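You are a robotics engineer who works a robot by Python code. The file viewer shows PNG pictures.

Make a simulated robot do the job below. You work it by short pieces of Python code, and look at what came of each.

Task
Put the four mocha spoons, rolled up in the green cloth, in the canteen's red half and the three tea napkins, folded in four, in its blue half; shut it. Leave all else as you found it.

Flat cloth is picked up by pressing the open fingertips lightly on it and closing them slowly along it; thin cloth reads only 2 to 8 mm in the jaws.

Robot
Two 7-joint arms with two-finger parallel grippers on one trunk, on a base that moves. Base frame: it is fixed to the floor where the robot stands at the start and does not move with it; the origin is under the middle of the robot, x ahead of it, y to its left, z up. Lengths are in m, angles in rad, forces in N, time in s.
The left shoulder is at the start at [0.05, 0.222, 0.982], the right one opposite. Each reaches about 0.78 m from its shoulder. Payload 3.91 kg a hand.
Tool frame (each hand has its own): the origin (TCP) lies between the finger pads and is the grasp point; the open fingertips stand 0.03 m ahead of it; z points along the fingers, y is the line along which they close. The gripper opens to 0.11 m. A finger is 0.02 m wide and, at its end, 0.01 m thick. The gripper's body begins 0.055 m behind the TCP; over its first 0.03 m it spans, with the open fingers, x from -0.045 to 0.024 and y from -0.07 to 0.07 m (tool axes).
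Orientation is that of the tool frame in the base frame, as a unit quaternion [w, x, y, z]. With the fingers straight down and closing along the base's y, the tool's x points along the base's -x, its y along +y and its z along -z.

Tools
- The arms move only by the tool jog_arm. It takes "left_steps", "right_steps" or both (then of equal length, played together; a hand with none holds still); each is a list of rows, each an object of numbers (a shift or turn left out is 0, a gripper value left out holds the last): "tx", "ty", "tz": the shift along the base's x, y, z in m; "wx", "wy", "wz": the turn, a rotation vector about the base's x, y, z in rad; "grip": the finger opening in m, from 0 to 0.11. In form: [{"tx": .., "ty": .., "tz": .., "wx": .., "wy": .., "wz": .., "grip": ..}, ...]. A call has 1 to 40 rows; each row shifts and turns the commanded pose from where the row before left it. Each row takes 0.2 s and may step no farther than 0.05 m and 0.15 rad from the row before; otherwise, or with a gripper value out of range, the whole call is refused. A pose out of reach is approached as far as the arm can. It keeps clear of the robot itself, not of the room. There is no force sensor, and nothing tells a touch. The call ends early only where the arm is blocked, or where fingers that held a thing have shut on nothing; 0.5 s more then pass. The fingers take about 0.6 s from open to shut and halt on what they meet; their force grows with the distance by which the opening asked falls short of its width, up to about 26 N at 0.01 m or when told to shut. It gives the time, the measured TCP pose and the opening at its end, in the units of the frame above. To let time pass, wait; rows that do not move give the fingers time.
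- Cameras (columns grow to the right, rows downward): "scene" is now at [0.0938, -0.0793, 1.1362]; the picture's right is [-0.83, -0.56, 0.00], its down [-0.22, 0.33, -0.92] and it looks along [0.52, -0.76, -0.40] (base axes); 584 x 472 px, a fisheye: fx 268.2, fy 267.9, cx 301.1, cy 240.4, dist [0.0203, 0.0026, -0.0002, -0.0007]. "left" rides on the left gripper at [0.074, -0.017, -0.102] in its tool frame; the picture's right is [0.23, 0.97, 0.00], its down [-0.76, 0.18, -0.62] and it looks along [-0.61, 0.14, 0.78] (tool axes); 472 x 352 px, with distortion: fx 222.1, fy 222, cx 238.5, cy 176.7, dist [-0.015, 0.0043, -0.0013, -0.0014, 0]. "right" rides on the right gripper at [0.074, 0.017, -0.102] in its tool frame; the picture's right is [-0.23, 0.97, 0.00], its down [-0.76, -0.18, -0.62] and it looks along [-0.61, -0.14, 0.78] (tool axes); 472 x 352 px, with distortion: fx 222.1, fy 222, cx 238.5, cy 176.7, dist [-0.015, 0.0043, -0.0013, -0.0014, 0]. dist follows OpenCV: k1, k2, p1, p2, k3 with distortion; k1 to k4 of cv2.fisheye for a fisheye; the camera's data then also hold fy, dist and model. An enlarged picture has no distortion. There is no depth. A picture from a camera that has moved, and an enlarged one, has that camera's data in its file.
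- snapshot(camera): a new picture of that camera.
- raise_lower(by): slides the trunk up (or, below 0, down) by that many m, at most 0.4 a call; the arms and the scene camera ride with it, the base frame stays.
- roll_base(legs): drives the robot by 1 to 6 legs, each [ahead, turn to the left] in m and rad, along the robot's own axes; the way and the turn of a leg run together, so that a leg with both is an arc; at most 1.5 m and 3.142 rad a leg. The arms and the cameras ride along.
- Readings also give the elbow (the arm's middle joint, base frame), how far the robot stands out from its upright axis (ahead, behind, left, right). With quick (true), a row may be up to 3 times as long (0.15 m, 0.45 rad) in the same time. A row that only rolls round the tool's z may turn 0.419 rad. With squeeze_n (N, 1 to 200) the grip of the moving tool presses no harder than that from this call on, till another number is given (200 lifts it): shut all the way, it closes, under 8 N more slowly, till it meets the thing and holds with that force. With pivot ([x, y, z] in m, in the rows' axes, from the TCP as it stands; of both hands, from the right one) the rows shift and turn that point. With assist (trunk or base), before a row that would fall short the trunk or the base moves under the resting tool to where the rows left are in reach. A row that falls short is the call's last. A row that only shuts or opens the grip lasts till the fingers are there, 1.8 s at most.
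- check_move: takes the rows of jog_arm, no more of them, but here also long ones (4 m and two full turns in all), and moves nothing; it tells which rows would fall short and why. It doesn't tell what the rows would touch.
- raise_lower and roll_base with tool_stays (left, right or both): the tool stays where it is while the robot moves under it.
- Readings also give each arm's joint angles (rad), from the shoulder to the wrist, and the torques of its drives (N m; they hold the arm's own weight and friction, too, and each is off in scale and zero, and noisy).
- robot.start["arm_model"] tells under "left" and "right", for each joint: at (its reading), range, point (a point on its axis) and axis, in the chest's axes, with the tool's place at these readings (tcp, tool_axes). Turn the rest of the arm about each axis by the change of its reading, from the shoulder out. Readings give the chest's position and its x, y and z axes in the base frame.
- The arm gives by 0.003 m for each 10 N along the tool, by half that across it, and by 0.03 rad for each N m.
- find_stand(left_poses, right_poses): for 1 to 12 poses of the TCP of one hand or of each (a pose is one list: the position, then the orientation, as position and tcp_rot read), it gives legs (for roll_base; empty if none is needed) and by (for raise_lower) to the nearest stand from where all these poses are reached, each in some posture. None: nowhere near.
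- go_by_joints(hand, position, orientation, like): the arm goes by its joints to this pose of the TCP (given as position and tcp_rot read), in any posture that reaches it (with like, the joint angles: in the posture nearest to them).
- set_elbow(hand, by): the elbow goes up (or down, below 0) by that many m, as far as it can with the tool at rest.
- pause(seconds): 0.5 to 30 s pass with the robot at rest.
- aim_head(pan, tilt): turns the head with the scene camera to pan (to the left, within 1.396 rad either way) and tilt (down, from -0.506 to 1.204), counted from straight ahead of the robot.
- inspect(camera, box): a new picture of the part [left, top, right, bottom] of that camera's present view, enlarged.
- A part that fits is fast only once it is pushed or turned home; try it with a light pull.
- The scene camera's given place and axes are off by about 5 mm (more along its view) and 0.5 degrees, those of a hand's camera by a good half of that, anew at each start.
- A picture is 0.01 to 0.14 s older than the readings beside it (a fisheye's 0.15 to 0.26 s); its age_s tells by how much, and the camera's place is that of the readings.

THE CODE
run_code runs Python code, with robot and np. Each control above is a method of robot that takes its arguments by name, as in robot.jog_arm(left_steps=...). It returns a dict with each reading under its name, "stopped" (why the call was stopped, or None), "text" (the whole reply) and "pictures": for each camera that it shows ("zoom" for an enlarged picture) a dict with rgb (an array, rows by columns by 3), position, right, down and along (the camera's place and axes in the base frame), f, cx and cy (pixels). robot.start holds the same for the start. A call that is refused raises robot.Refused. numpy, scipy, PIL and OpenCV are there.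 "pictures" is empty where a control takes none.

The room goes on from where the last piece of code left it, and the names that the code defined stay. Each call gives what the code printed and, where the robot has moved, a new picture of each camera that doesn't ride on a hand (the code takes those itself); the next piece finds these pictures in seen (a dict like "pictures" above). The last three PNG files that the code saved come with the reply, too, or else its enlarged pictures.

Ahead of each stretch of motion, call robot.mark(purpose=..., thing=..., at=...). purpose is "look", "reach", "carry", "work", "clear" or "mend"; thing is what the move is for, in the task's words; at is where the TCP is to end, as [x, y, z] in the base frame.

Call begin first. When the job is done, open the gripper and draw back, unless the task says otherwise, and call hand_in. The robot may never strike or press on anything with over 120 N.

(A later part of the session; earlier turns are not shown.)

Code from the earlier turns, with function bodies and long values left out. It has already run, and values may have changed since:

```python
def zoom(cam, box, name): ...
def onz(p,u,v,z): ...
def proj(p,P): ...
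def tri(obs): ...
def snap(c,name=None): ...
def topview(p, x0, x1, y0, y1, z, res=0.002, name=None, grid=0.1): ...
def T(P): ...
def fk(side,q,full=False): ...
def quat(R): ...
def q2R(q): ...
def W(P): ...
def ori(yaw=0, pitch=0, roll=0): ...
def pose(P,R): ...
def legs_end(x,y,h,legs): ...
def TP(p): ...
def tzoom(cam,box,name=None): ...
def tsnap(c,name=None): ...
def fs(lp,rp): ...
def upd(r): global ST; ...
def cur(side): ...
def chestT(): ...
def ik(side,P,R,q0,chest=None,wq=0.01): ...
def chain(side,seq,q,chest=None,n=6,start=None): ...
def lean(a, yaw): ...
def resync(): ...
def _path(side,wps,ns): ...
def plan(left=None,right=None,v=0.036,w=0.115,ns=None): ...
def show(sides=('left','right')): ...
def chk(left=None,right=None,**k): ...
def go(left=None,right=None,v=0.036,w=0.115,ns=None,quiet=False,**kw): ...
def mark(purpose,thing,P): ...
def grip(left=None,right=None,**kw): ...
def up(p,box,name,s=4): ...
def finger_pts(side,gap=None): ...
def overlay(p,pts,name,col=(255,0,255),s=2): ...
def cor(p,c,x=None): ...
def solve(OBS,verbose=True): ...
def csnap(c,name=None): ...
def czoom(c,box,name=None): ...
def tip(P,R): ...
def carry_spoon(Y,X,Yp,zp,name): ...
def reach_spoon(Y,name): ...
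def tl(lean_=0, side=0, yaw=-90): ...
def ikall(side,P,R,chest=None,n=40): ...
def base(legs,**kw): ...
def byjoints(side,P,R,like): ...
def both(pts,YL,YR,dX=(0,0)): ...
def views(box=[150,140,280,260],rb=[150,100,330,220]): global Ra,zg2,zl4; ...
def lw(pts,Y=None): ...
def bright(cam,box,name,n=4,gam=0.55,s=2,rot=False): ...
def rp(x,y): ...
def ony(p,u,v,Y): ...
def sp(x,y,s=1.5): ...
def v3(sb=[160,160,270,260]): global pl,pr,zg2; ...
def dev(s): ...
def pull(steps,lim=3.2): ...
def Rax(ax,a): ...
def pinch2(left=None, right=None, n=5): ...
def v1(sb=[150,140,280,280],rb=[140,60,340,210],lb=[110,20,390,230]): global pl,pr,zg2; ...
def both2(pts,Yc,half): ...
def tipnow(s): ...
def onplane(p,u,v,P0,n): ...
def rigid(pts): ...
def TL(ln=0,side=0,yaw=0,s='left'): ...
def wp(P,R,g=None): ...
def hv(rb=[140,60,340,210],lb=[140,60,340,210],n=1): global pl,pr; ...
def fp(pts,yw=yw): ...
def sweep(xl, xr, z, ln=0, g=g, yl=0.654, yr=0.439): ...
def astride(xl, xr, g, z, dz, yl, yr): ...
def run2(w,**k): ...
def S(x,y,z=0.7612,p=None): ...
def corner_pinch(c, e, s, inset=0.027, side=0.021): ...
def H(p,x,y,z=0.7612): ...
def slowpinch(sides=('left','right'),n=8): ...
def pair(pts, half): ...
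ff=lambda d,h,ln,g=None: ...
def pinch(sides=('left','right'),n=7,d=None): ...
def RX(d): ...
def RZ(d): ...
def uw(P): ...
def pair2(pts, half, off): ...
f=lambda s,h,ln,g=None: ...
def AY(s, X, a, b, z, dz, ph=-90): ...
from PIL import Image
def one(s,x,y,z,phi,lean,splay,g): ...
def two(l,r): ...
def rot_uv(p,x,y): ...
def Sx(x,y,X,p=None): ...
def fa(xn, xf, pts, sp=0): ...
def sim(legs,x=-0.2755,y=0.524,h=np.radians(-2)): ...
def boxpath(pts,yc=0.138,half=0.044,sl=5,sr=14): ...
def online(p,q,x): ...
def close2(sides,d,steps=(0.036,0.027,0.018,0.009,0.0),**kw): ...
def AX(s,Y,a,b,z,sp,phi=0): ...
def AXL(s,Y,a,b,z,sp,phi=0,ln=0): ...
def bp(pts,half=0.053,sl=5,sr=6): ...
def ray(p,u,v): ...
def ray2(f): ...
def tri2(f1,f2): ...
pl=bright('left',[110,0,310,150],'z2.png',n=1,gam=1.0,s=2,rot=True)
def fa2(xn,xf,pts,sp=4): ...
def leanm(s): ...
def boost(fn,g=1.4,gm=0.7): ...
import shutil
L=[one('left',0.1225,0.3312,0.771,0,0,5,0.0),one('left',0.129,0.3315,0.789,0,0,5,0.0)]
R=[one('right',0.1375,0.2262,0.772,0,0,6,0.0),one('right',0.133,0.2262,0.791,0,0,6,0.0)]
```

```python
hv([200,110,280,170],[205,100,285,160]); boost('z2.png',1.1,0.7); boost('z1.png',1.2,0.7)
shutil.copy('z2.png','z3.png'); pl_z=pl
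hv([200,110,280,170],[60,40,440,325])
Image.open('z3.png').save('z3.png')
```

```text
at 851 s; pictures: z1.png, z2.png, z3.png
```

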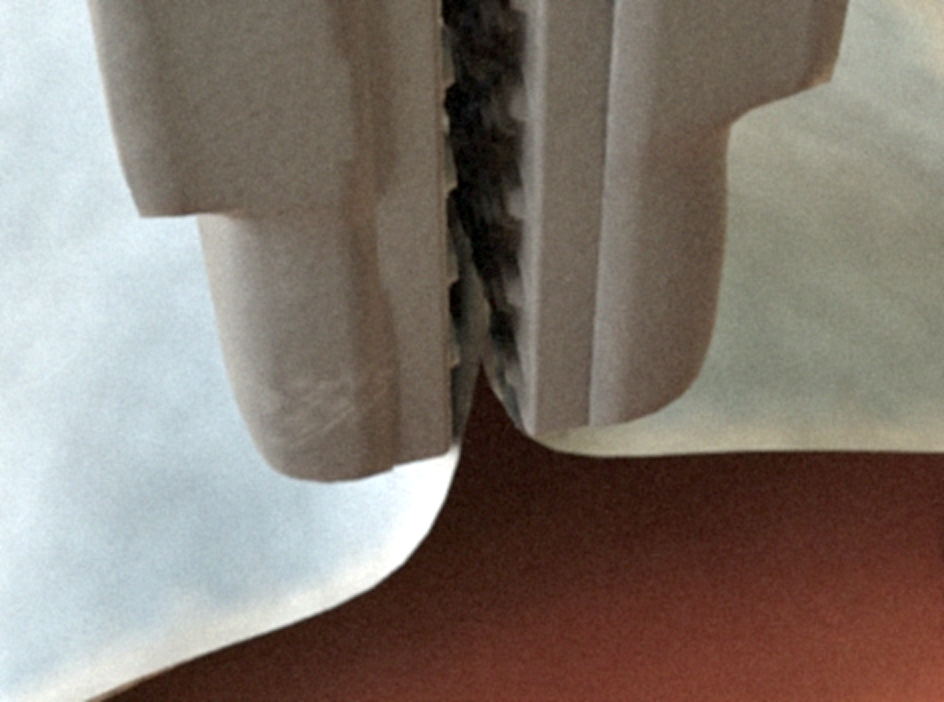

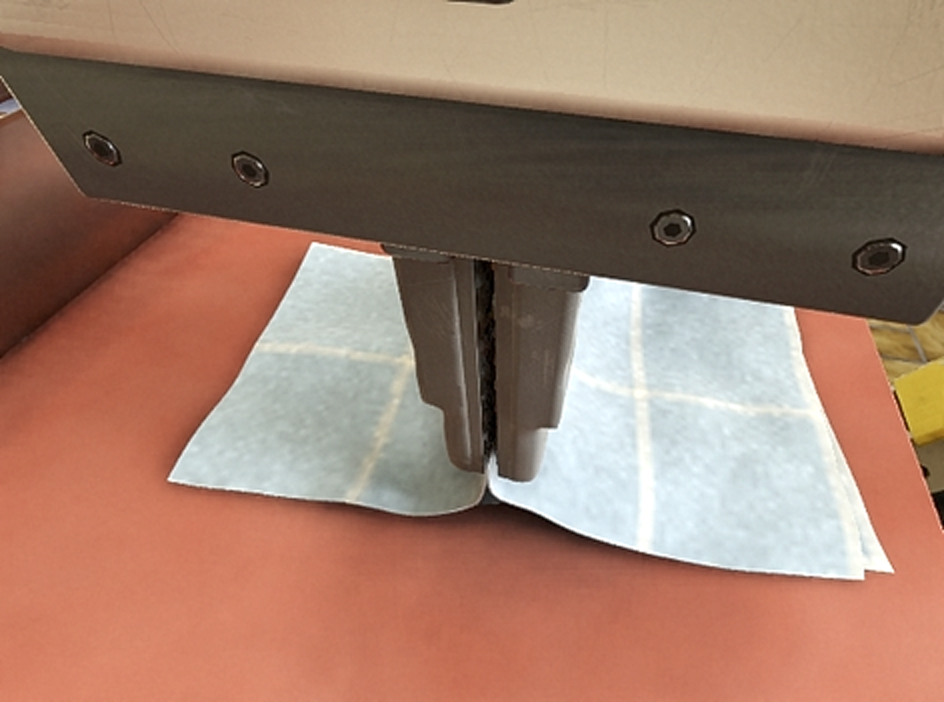

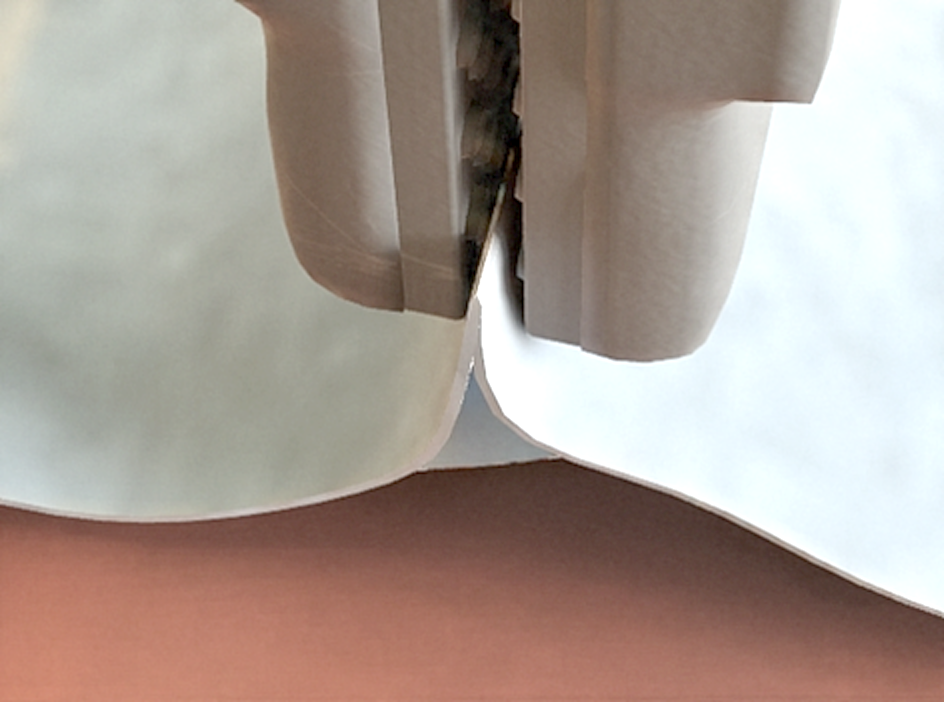

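```python
mark('mend','blue tea napkin',(0.15,0.28,0.792))
L=[one('left',0.132,0.3315,0.776,0,-0.3,5,0.0),one('left',0.134,0.3315,0.766,0,-0.3,5,0.0),one('left',0.134,0.3315,0.7604,0,-0.3,5,0.0)]
R=[one('right',0.134,0.2262,0.777,0,0,6,0.0),one('right',0.134,0.2262,0.766,0,0,6,0.0),one('right',0.134,0.2262,0.7605,0,0,6,0.0)]
for d in (0.008,0.016,0.024,0.032,0.038):
    L.append(AXL('left',0.3315,0.133-0.1*d,0.135+0.9*d,0.7604,5,0,-0.3)); R.append(AXL('right',0.2262,0.133-0.1*d,0.135+0.9*d,0.7605,6,0,0))
r=go(left=L,right=R,ns=[2,1,1,1,1,1,1,1])
hv([120,80,360,260],[80,60,400,300])
zg2=bright('scene',[170,140,350,300],'z3.png',n=1,s=1.5,gam=1.2)
```

```text
!! ["left joints allow a turn about the tool's z of: [2.618, -3.316]", "right joints allow a turn about the tool's z of: [3.84, -2.793]"]
t 853.2 rows 9
  left P [0.148  0.3346 0.7923] dP [-1.4  0.4  2. ] dR 0.008 gap 0.0403 q [ 1.48  0.71 -1.95  1.91  1.38 -1.1  -0.33] tau [14.36, -0.28, 3.0, -0.28, -0.12, 0.03, -0.04]
  right P [0.1479 0.2241 0.7919] dP [-1.3  1.1  1.6] dR 0.006 gap 0.0403 q [ 1.25  0.22 -1.66  1.61  1.27 -1.32 -0.16] tau [10.52, -0.99, 4.86, 0.95, -0.38, 0.18, -0.04]
at 853 s; pictures: scene, z1.png, z2.png, z3.png
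```

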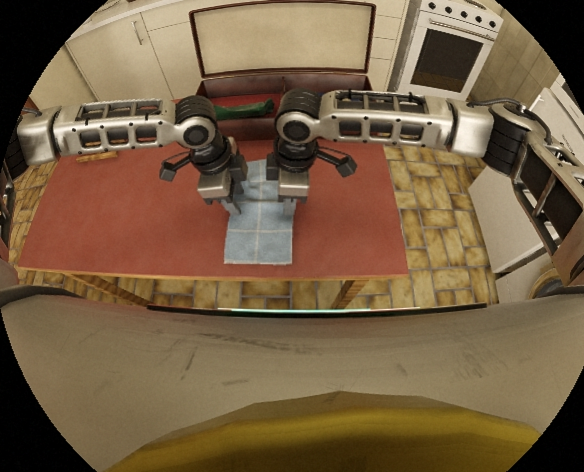

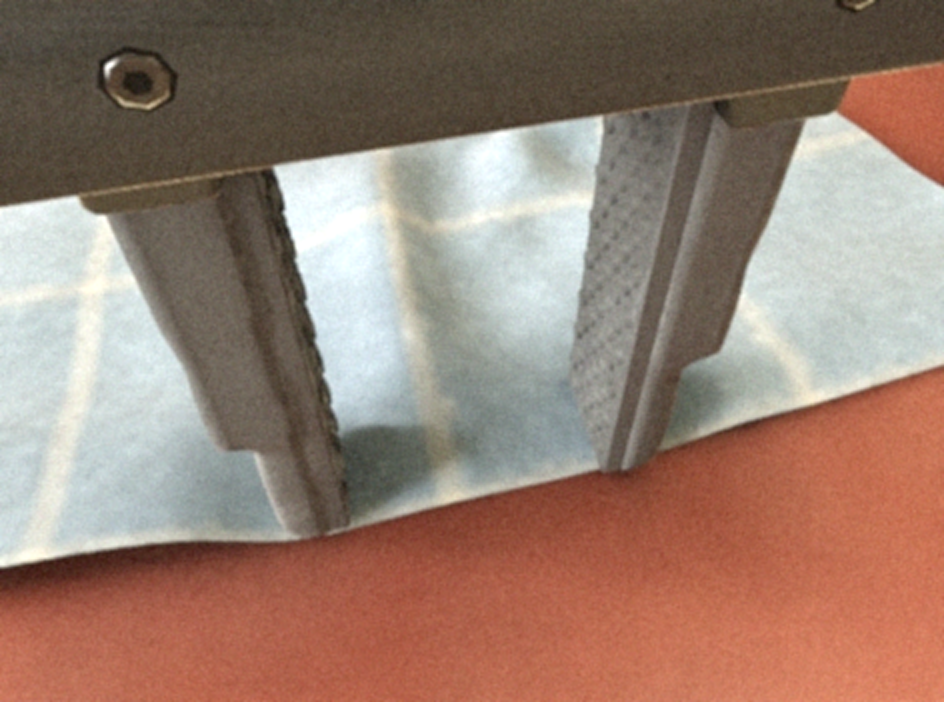

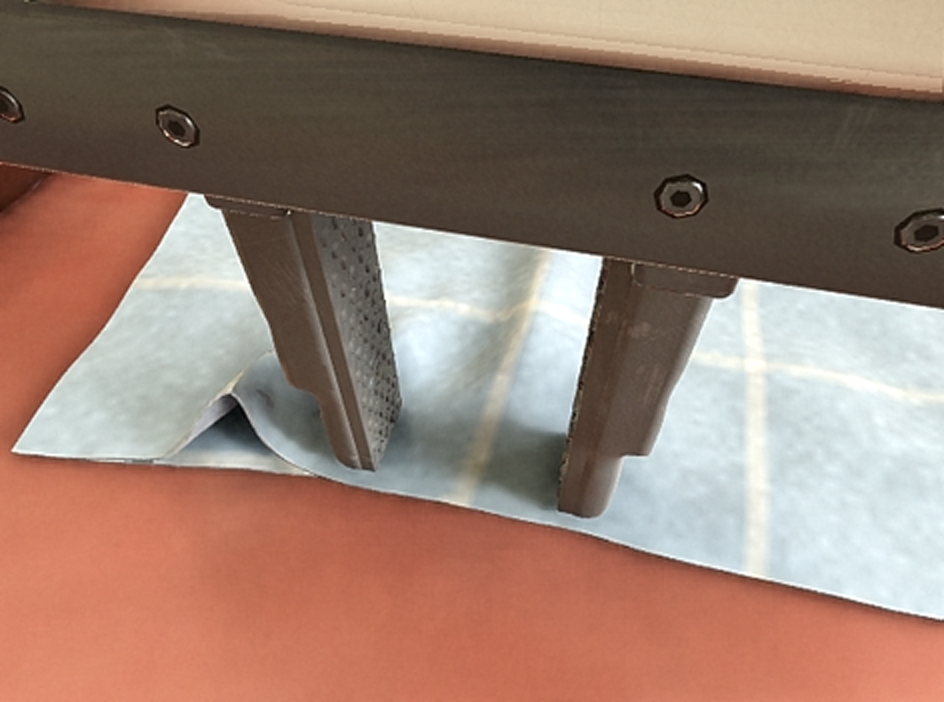

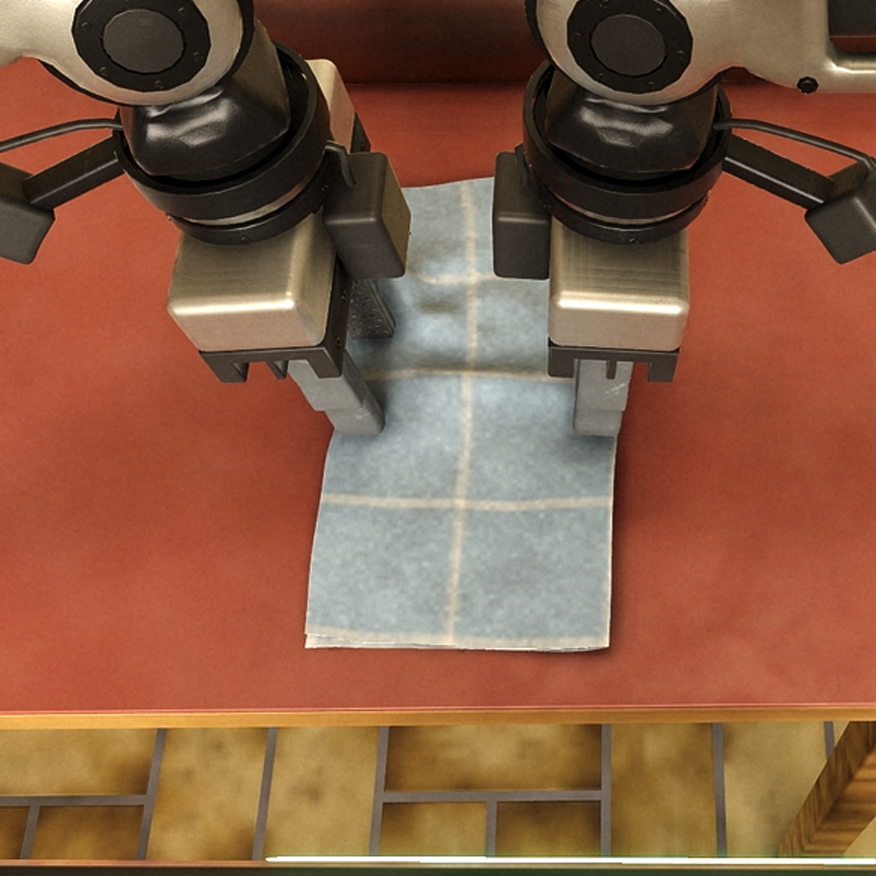

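```python
pl_w=pl
print('far corner',H(pl_w,12,452,0.7625),'bump',H(pl_w,232,396,0.775),'feet',H(pl_w,160,461,0.7625),H(pl_w,315,476,0.7625),'line',H(pl_w,460,507,0.7625),'near line',H(pl_w,755,577,0.7625),'lowerhem',H(pl_w,235,469,0.7612))
print('near corners',S(306,633,0.7625),S(305,647,0.761),S(608,648,0.768))
hv([100,100,240,205],[280,100,420,205]); boost('z2.png',1.0,0.9); shutil.copy('z2.png','z3.png'); pl_f=pl
hv([240,90,400,210],[40,50,240,200]); boost('z2.png',1.0,0.9)
Image.open('z3.png').save('z3.png')
```

```text
far corner [0.2515 0.3554 0.7625] bump [0.2031 0.3371 0.775 ] feet [0.2177 0.3496 0.7625] [0.1822 0.3451 0.7625] line [0.1487 0.3451 0.7625] near line [0.0871 0.3467 0.7625] lowerhem [0.201  0.3469 0.7612]
near corners [0.0215 0.3455 0.7625] [0.0159 0.3457 0.761 ] [0.0126 0.2206 0.768 ]
at 853 s; pictures: z1.png, z2.png, z3.png
```

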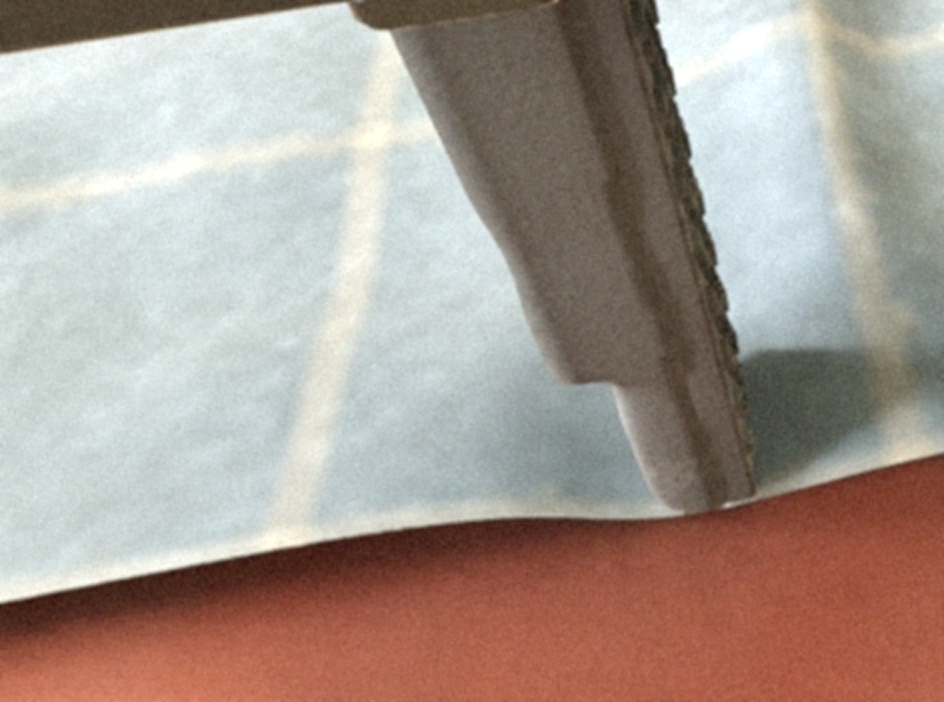

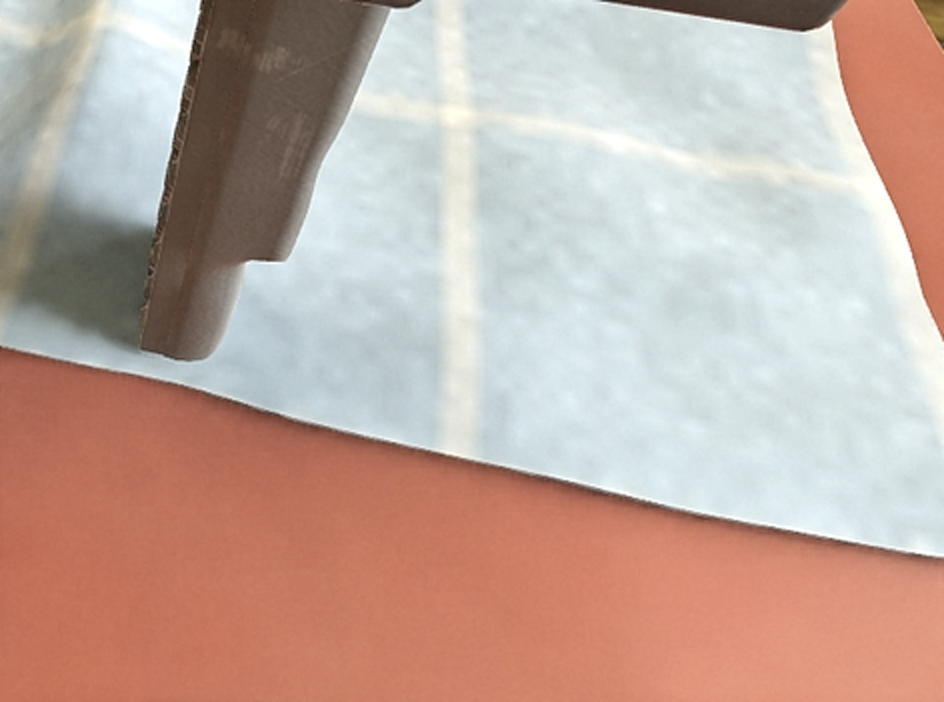

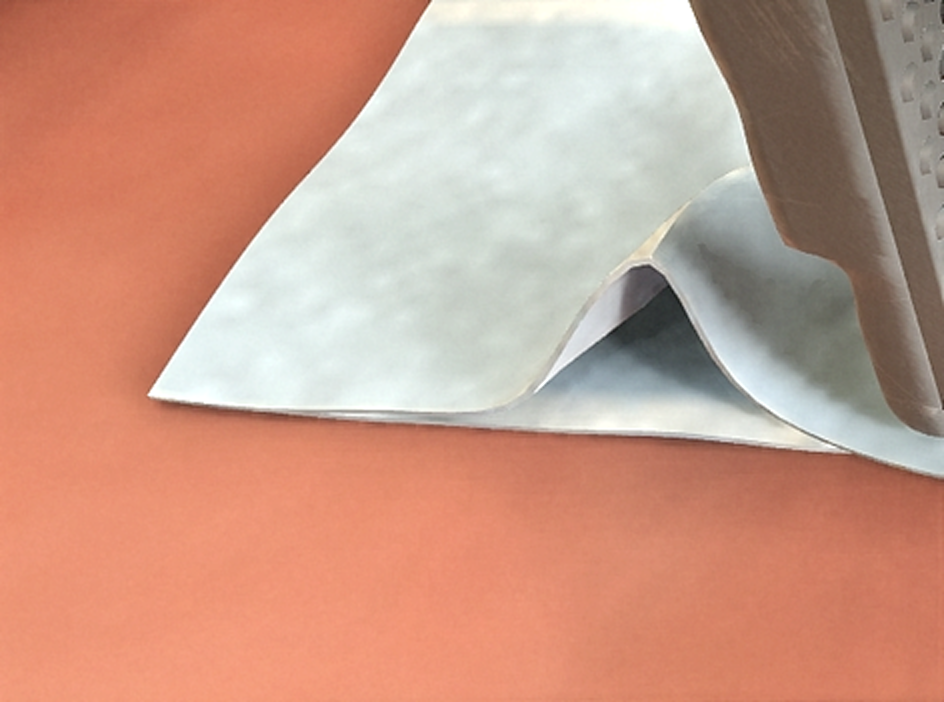

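```python
m=one('left',0.15,0.35,0.78,5,0,0,0.05)[1]; print(m[:,1])
sg=np.sign(m[1,1]*m[0,1])
def NF(s,N,F,z,sp,ln):
    N=np.array(N,float);F=np.array(F,float);c=(N+F)/2;d=F-N
    return one(s,c[0],c[1],z,sg*np.degrees(np.arctan2(d[1],d[0])),ln,sp,min(0.11,float(np.linalg.norm(d))-0.010))
print(NF('left',(0.103,0.343),(0.200,0.352),0.785,-2,-0.8))
mark('mend','blue tea napkin',(0.152,0.348,0.815))
L=[AXL('left',0.3315,0.1292,0.1692,0.772,5,0,-0.3),AXL('left',0.338,0.1292,0.1692,0.784,3,0,-0.3),NF('left',(0.103,0.343),(0.200,0.352),0.785,-2,-0.8)]
R=[AXL('right',0.2262,0.1292,0.1692,0.772,6,0,0),AXL('right',0.222,0.127,0.171,0.782,8,0,0),AXL('right',0.220,0.125,0.171,0.784,10,0,0)]
r=chk(left=L,right=R); print(r['text'][:200])
if 'every row' in r['text']:
    r=go(left=L,right=R,ns=[1,1,2])
    hv([120,80,360,260],[80,60,400,300])
    zg2=bright('scene',[170,140,350,300],'z3.png',n=1,s=1.5,gam=1.2)
```

```text
[0.9962 0.0872 0.    ]
(array([0.152 , 0.3465, 0.815 ]), array([[-0.0918,  0.9956, -0.0171],
       [ 0.9952,  0.0924,  0.0335],
       [ 0.0349, -0.014 , -0.9993]]), 0.08741663102366044)
4 rows: every row is in reach
every row is in reach
  !! ["left joints allow a turn about the tool's z of: [2.793, -3.142]", "right joints allow a turn about the tool's z of: [3.84, -2.793]"]
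t 854.4 rows 4
  left P [0.1512 0.3464 0.8155] dP [-0.8 -0.1  0.5] dR 0.005 gap 0.0871 q [ 1.55  0.68 -1.94  1.91  1.42 -1.25 -0.21] tau [17.13, -0.63, 3.49, 0.04, -0.07, -0.28, 0.07]
  right P [0.148  0.2151 0.8132] dP [-0.   0.3 -0.3] dR 0.004 gap 0.0444 q [ 1.27  0.3  -1.62  1.7   1.29 -1.3  -0.17] tau [11.23, -0.6, 6.39, 2.25, -0.03, 0.23, 0.03]
at 854 s; pictures: scene, z1.png, z2.png, z3.png
```

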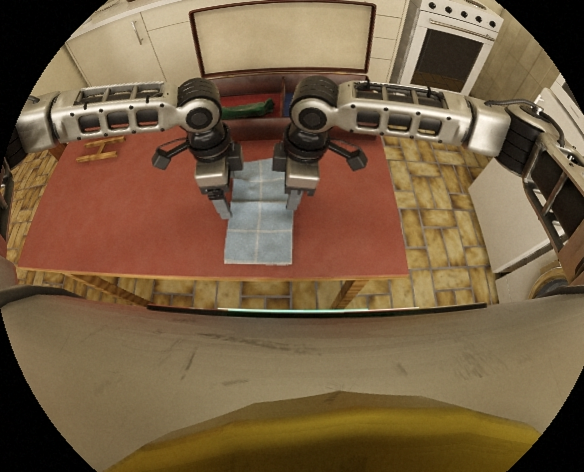

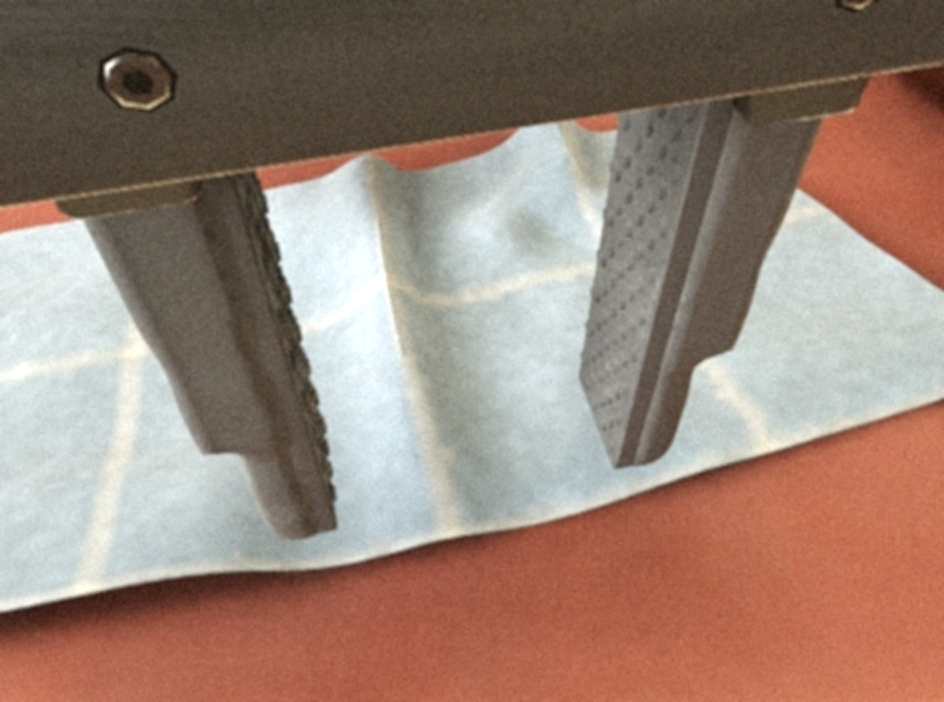

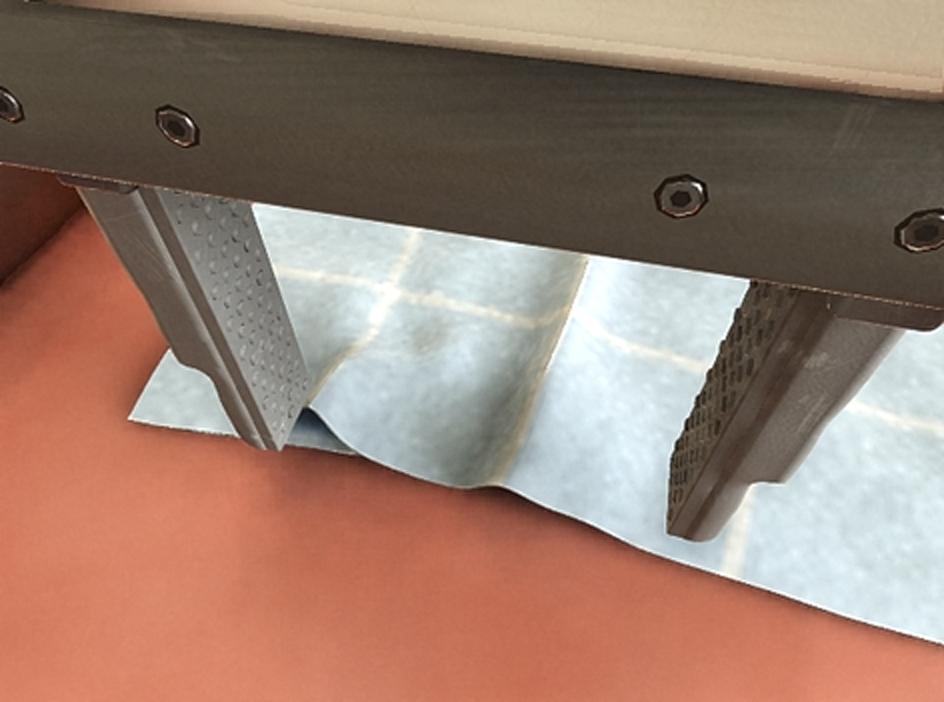

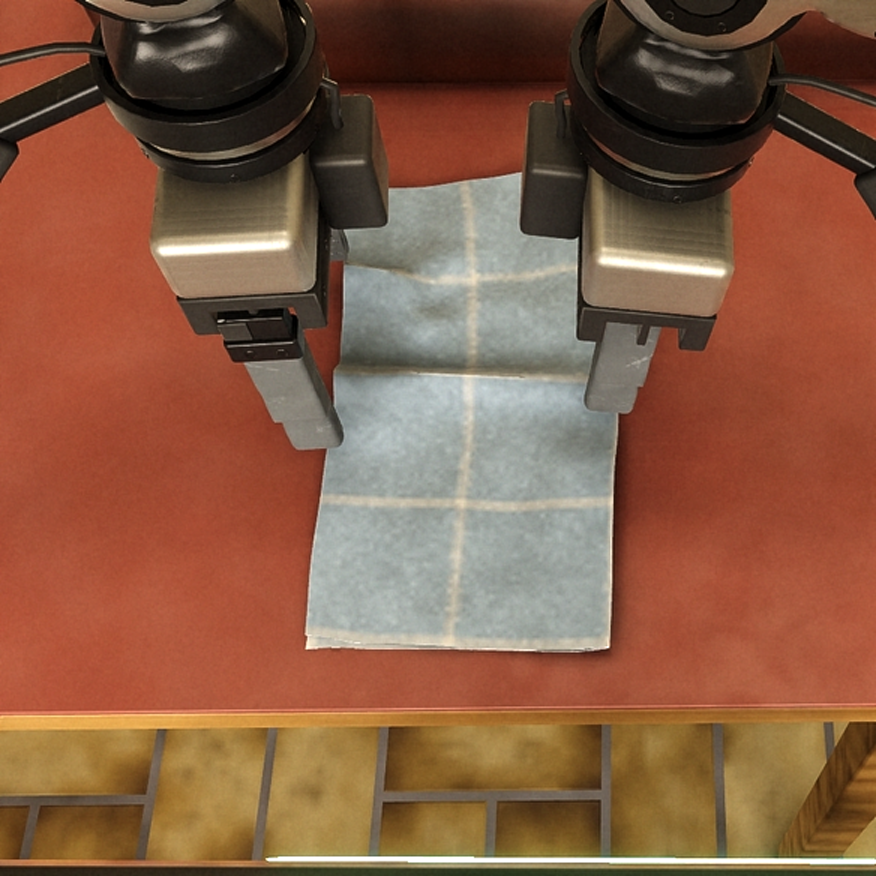

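```python
pl_w=pl
print('crest',[H(pl_w,311,409,z) for z in (0.770,0.774)],'near foot',H(pl_w,360,456,0.7625),'lower hem',H(pl_w,300,449,0.7612),H(pl_w,350,455,0.7612),H(pl_w,230,437,0.7612),'corner',H(pl_w,128,418,0.7625))
print('top hem',H(pl_w,430,480,0.7625),H(pl_w,497,486,0.768),H(pl_w,640,549,0.7625),H(pl_w,730,579,0.7625))
print(tri2(lambda z:H(pl_w,311,409,z),lambda z:S(345,264,z)), tri2(lambda z:H(pl_w,497,486,z),lambda z:S(335,368,z)))
hv([120,80,360,260],[210,110,330,200]); boost('z2.png',1.1,0.7)
```

```text
crest [array([0.201 , 0.3397, 0.77  ]), array([0.1991, 0.3417, 0.774 ])] near foot [0.1851 0.3452 0.7625] lower hem [0.2022 0.3479 0.7612] [0.1883 0.3452 0.7612] [0.2225 0.3508 0.7612] corner [0.2523 0.3551 0.7625]
top hem [0.1645 0.3458 0.7625] [0.1465 0.3443 0.768 ] [0.1084 0.3467 0.7625] [0.0865 0.3471 0.7625]
(array([0.1969, 0.3437, 0.7779]), 0.0005) (array([0.1461, 0.345 , 0.7691]), 0.0005)
at 854 s; pictures: z1.png, z2.png
```

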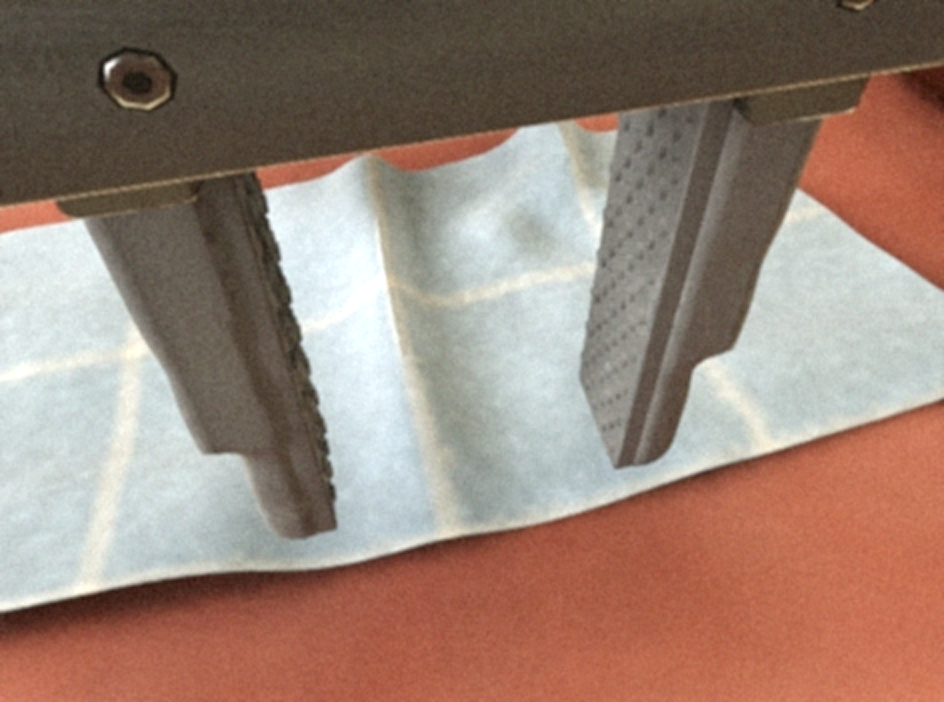

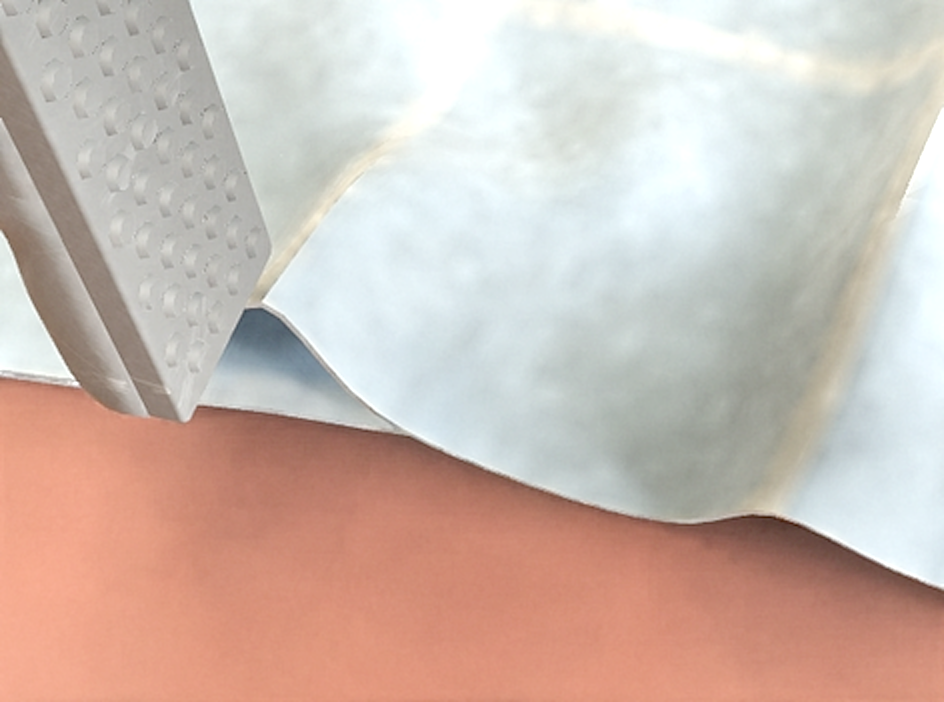

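```python
N0=(0.1035,0.3425)
L=[NF('left',(0.1035,0.3445),(0.2005,0.358),0.782,-2,-0.8),NF('left',(0.1035,0.3445),(0.2005,0.358),0.7665,-2,-0.8),NF('left',N0,(0.2005,0.3525),0.7645,-2,-0.8),NF('left',N0,(0.2005,0.3520),0.7594,-2,-0.8)]
r=go(left=L,ns=[1,2,1,2])
hv([120,80,360,260],[210,80,390,215]); boost('z2.png',1.1,0.7)
zg2=bright('scene',[170,140,350,300],'z3.png',n=1,s=1.5,gam=1.2)
```

```text
!! ["left joints allow a turn about the tool's z of: [2.793, -3.316]"]
t 855.8 rows 6
  left P [0.1518 0.3465 0.7917] dP [-0.7  0.3  2.3] dR 0.008 gap 0.0871 q [ 1.49  0.66 -1.96  1.87  1.37 -1.21 -0.2 ] tau [12.95, 0.05, 3.1, 0.58, 0.08, 0.24, 0.06]
at 856 s; pictures: scene, z1.png, z2.png, z3.png
```

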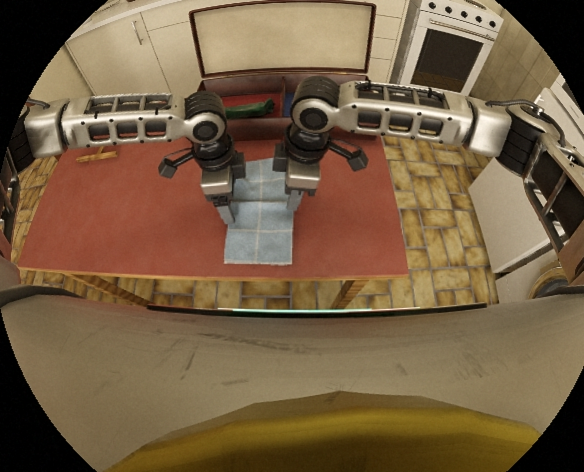

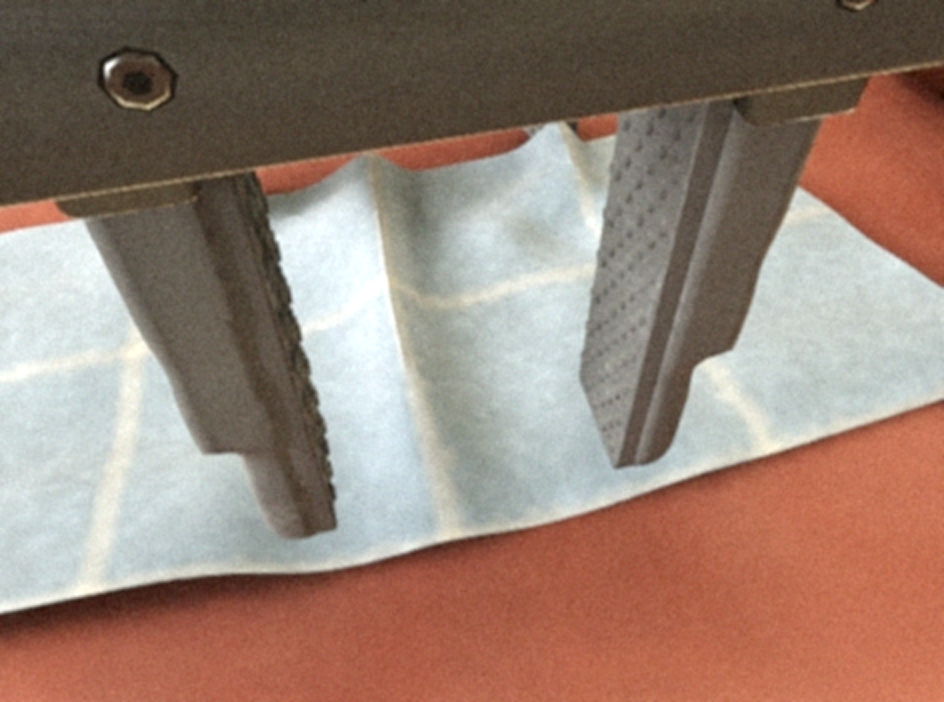

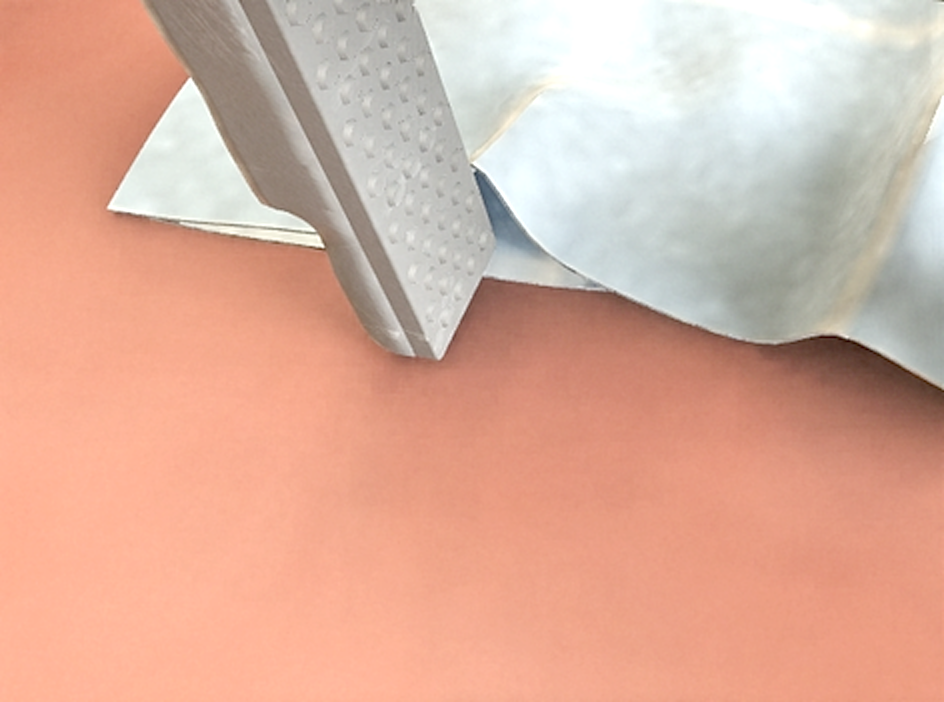

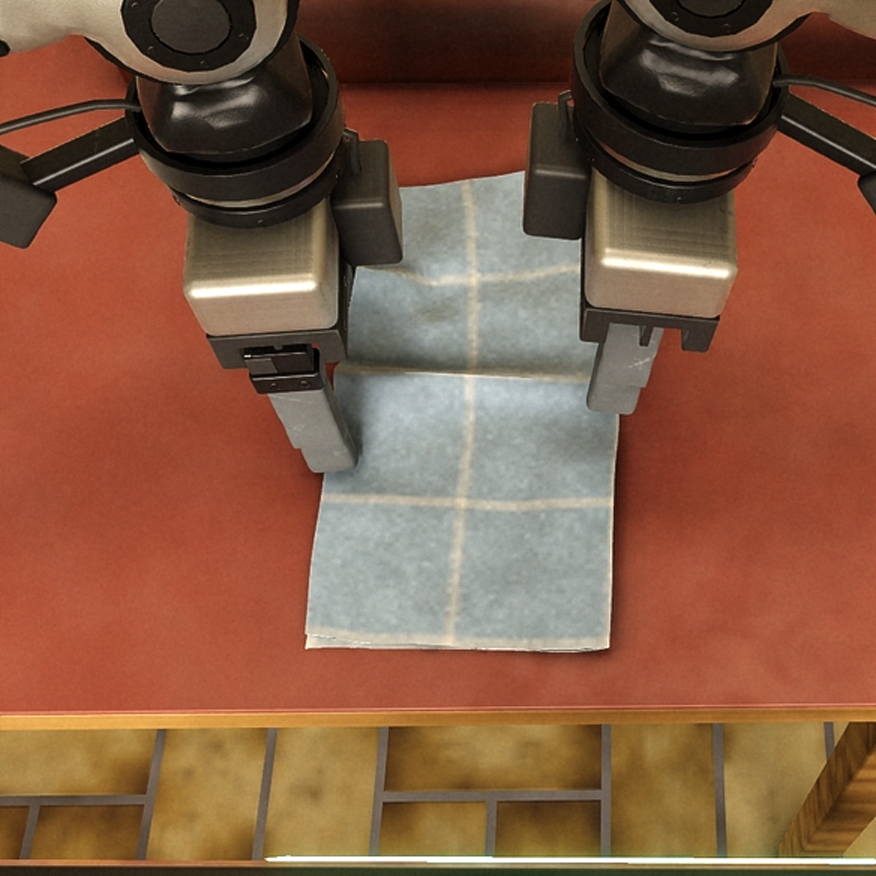

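```python
L=[NF('left',N0,(0.2005+d,0.3520-0.15*d),0.7594,-2,-0.8) for d in (0.006,0.012,0.018,0.0228)]
r=go(left=L,ns=[1,1,1,1])
hv([120,80,360,260],[80,60,400,300]); boost('z2.png',1.0,0.9)
zg2=bright('scene',[170,140,350,300],'z3.png',n=1,s=1.5,gam=1.2)
```

```text
!! ["left joints allow a turn about the tool's z of: [2.618, -3.316]"]
t 856.9 rows 4
  left P [0.1637 0.3449 0.7917] dP [-0.2  0.4  2.3] dR 0.009 gap 0.1099 q [ 1.49  0.65 -1.95  1.83  1.39 -1.21 -0.28] tau [14.18, -0.05, 2.69, -0.29, -0.04, 0.07, 0.04]
at 857 s; pictures: scene, z1.png, z2.png, z3.png
```

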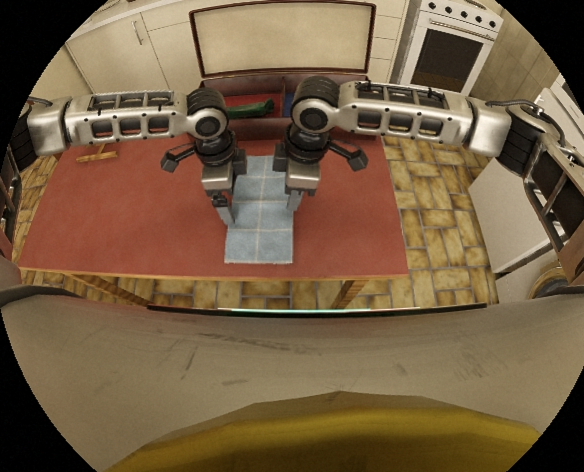

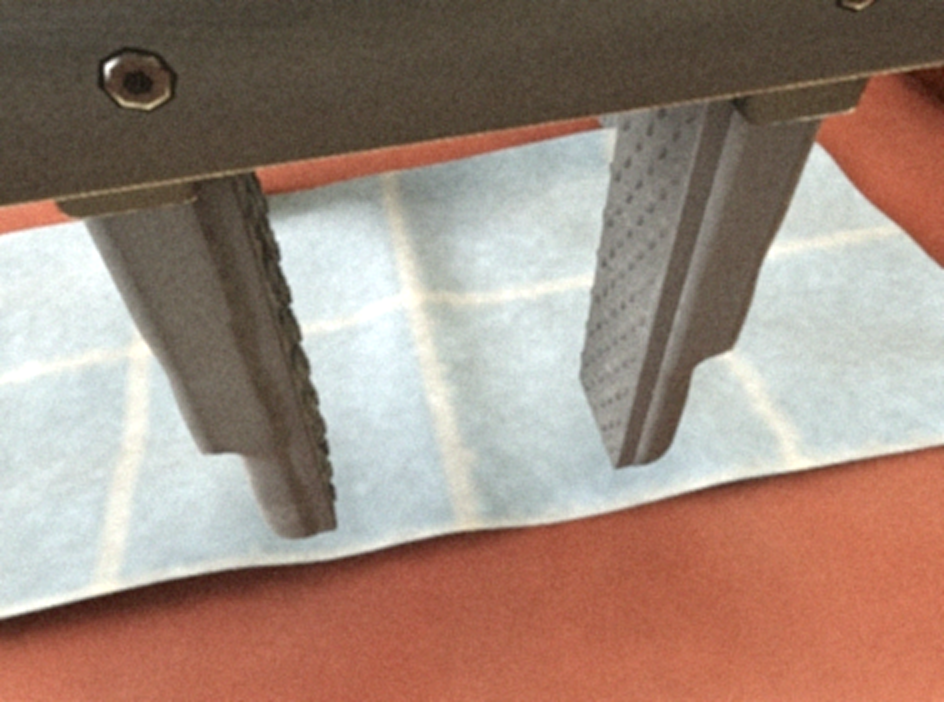

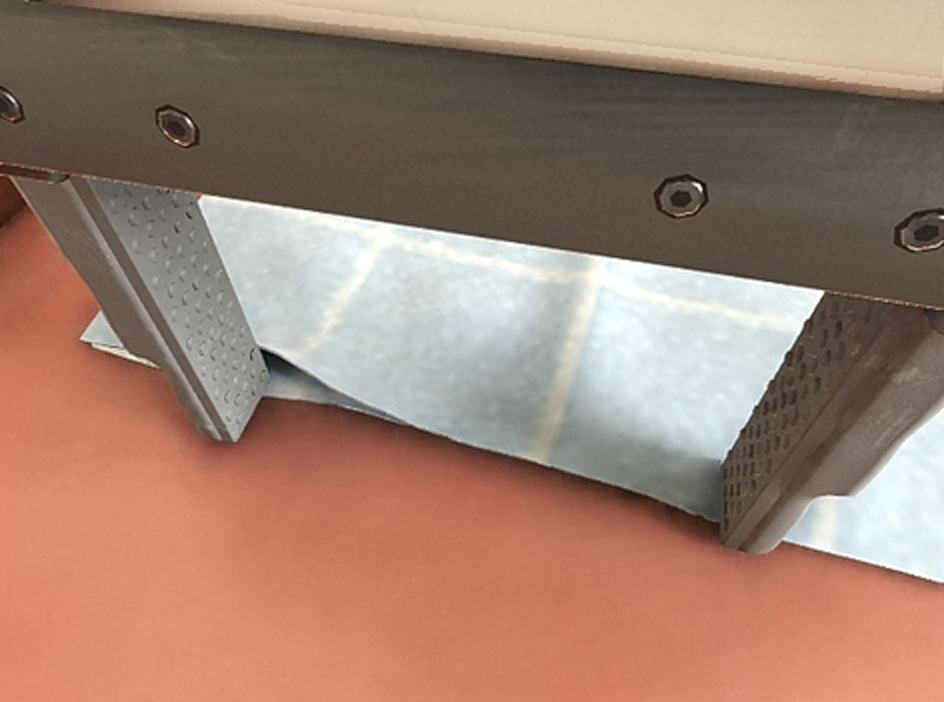

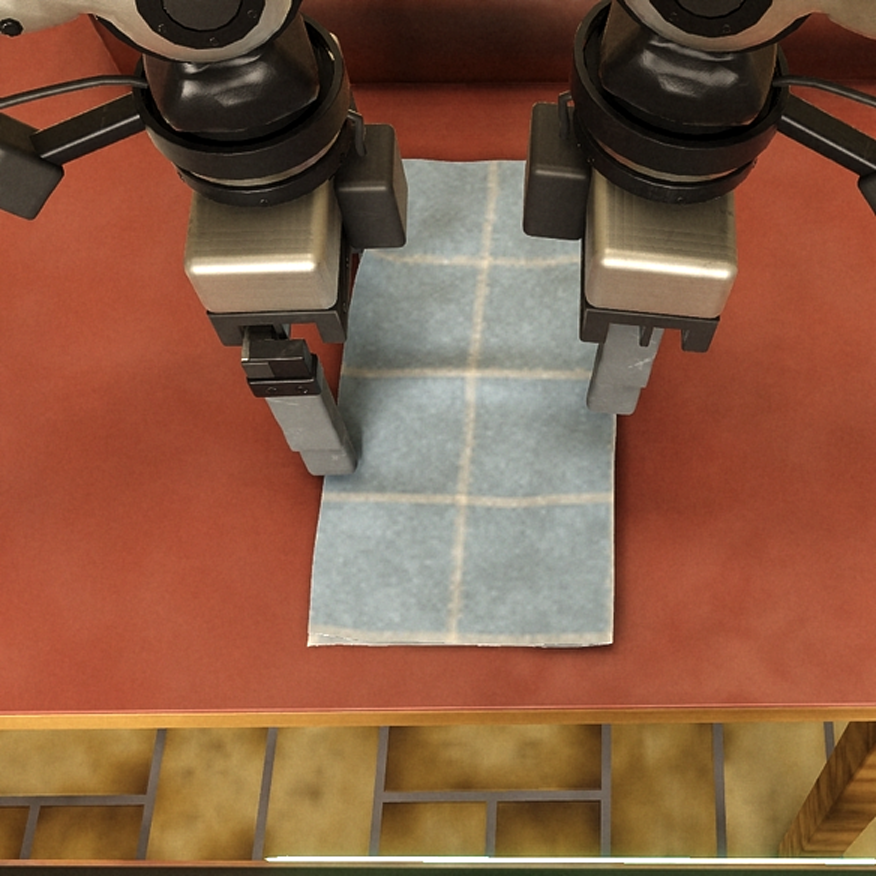

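```python
mark('mend','blue tea napkin',(0.149,0.28,0.812))
L=[NF('left',(0.1035,0.344),(0.2233,0.351),0.770,-2,-0.8),NF('left',(0.1035,0.344),(0.2233,0.351),0.782,-1,-0.8),one('left',0.149,0.333,0.783,0,-0.5,5,0.046)]
R=[one('right',0.148,0.220,0.784,0,0,10,0.046),one('right',0.148,0.220,0.784,0,0,10,0.046),one('right',0.149,0.2235,0.783,0,0,6,0.046)]
r=go(left=L,right=R,ns=[1,1,3])
hv([80,50,400,290],[80,50,400,290])
zg2=bright('scene',[170,140,350,300],'z3.png',n=1,s=1.5,gam=1.2)
```

```text
!! ["left joints allow a turn about the tool's z of: [2.618, -3.316]", "right joints allow a turn about the tool's z of: [3.665, -2.793]"]
t 858.4 rows 5
  left P [0.1487 0.336  0.8127] dP [-0.6  0.4 -0.2] dR 0.004 gap 0.0455 q [ 1.52  0.73 -1.93  1.93  1.43 -1.14 -0.34] tau [15.39, 0.04, 4.06, 0.57, -0.06, -0.08, 0.1]
  right P [0.1487 0.2206 0.8126] dP [-0.3  0.2 -0.2] dR 0.006 gap 0.0444 q [ 1.28  0.24 -1.64  1.66  1.29 -1.36 -0.15] tau [11.79, -1.37, 6.16, 1.71, -0.04, 0.14, 0.0]
at 858 s; pictures: scene, z1.png, z2.png, z3.png
```

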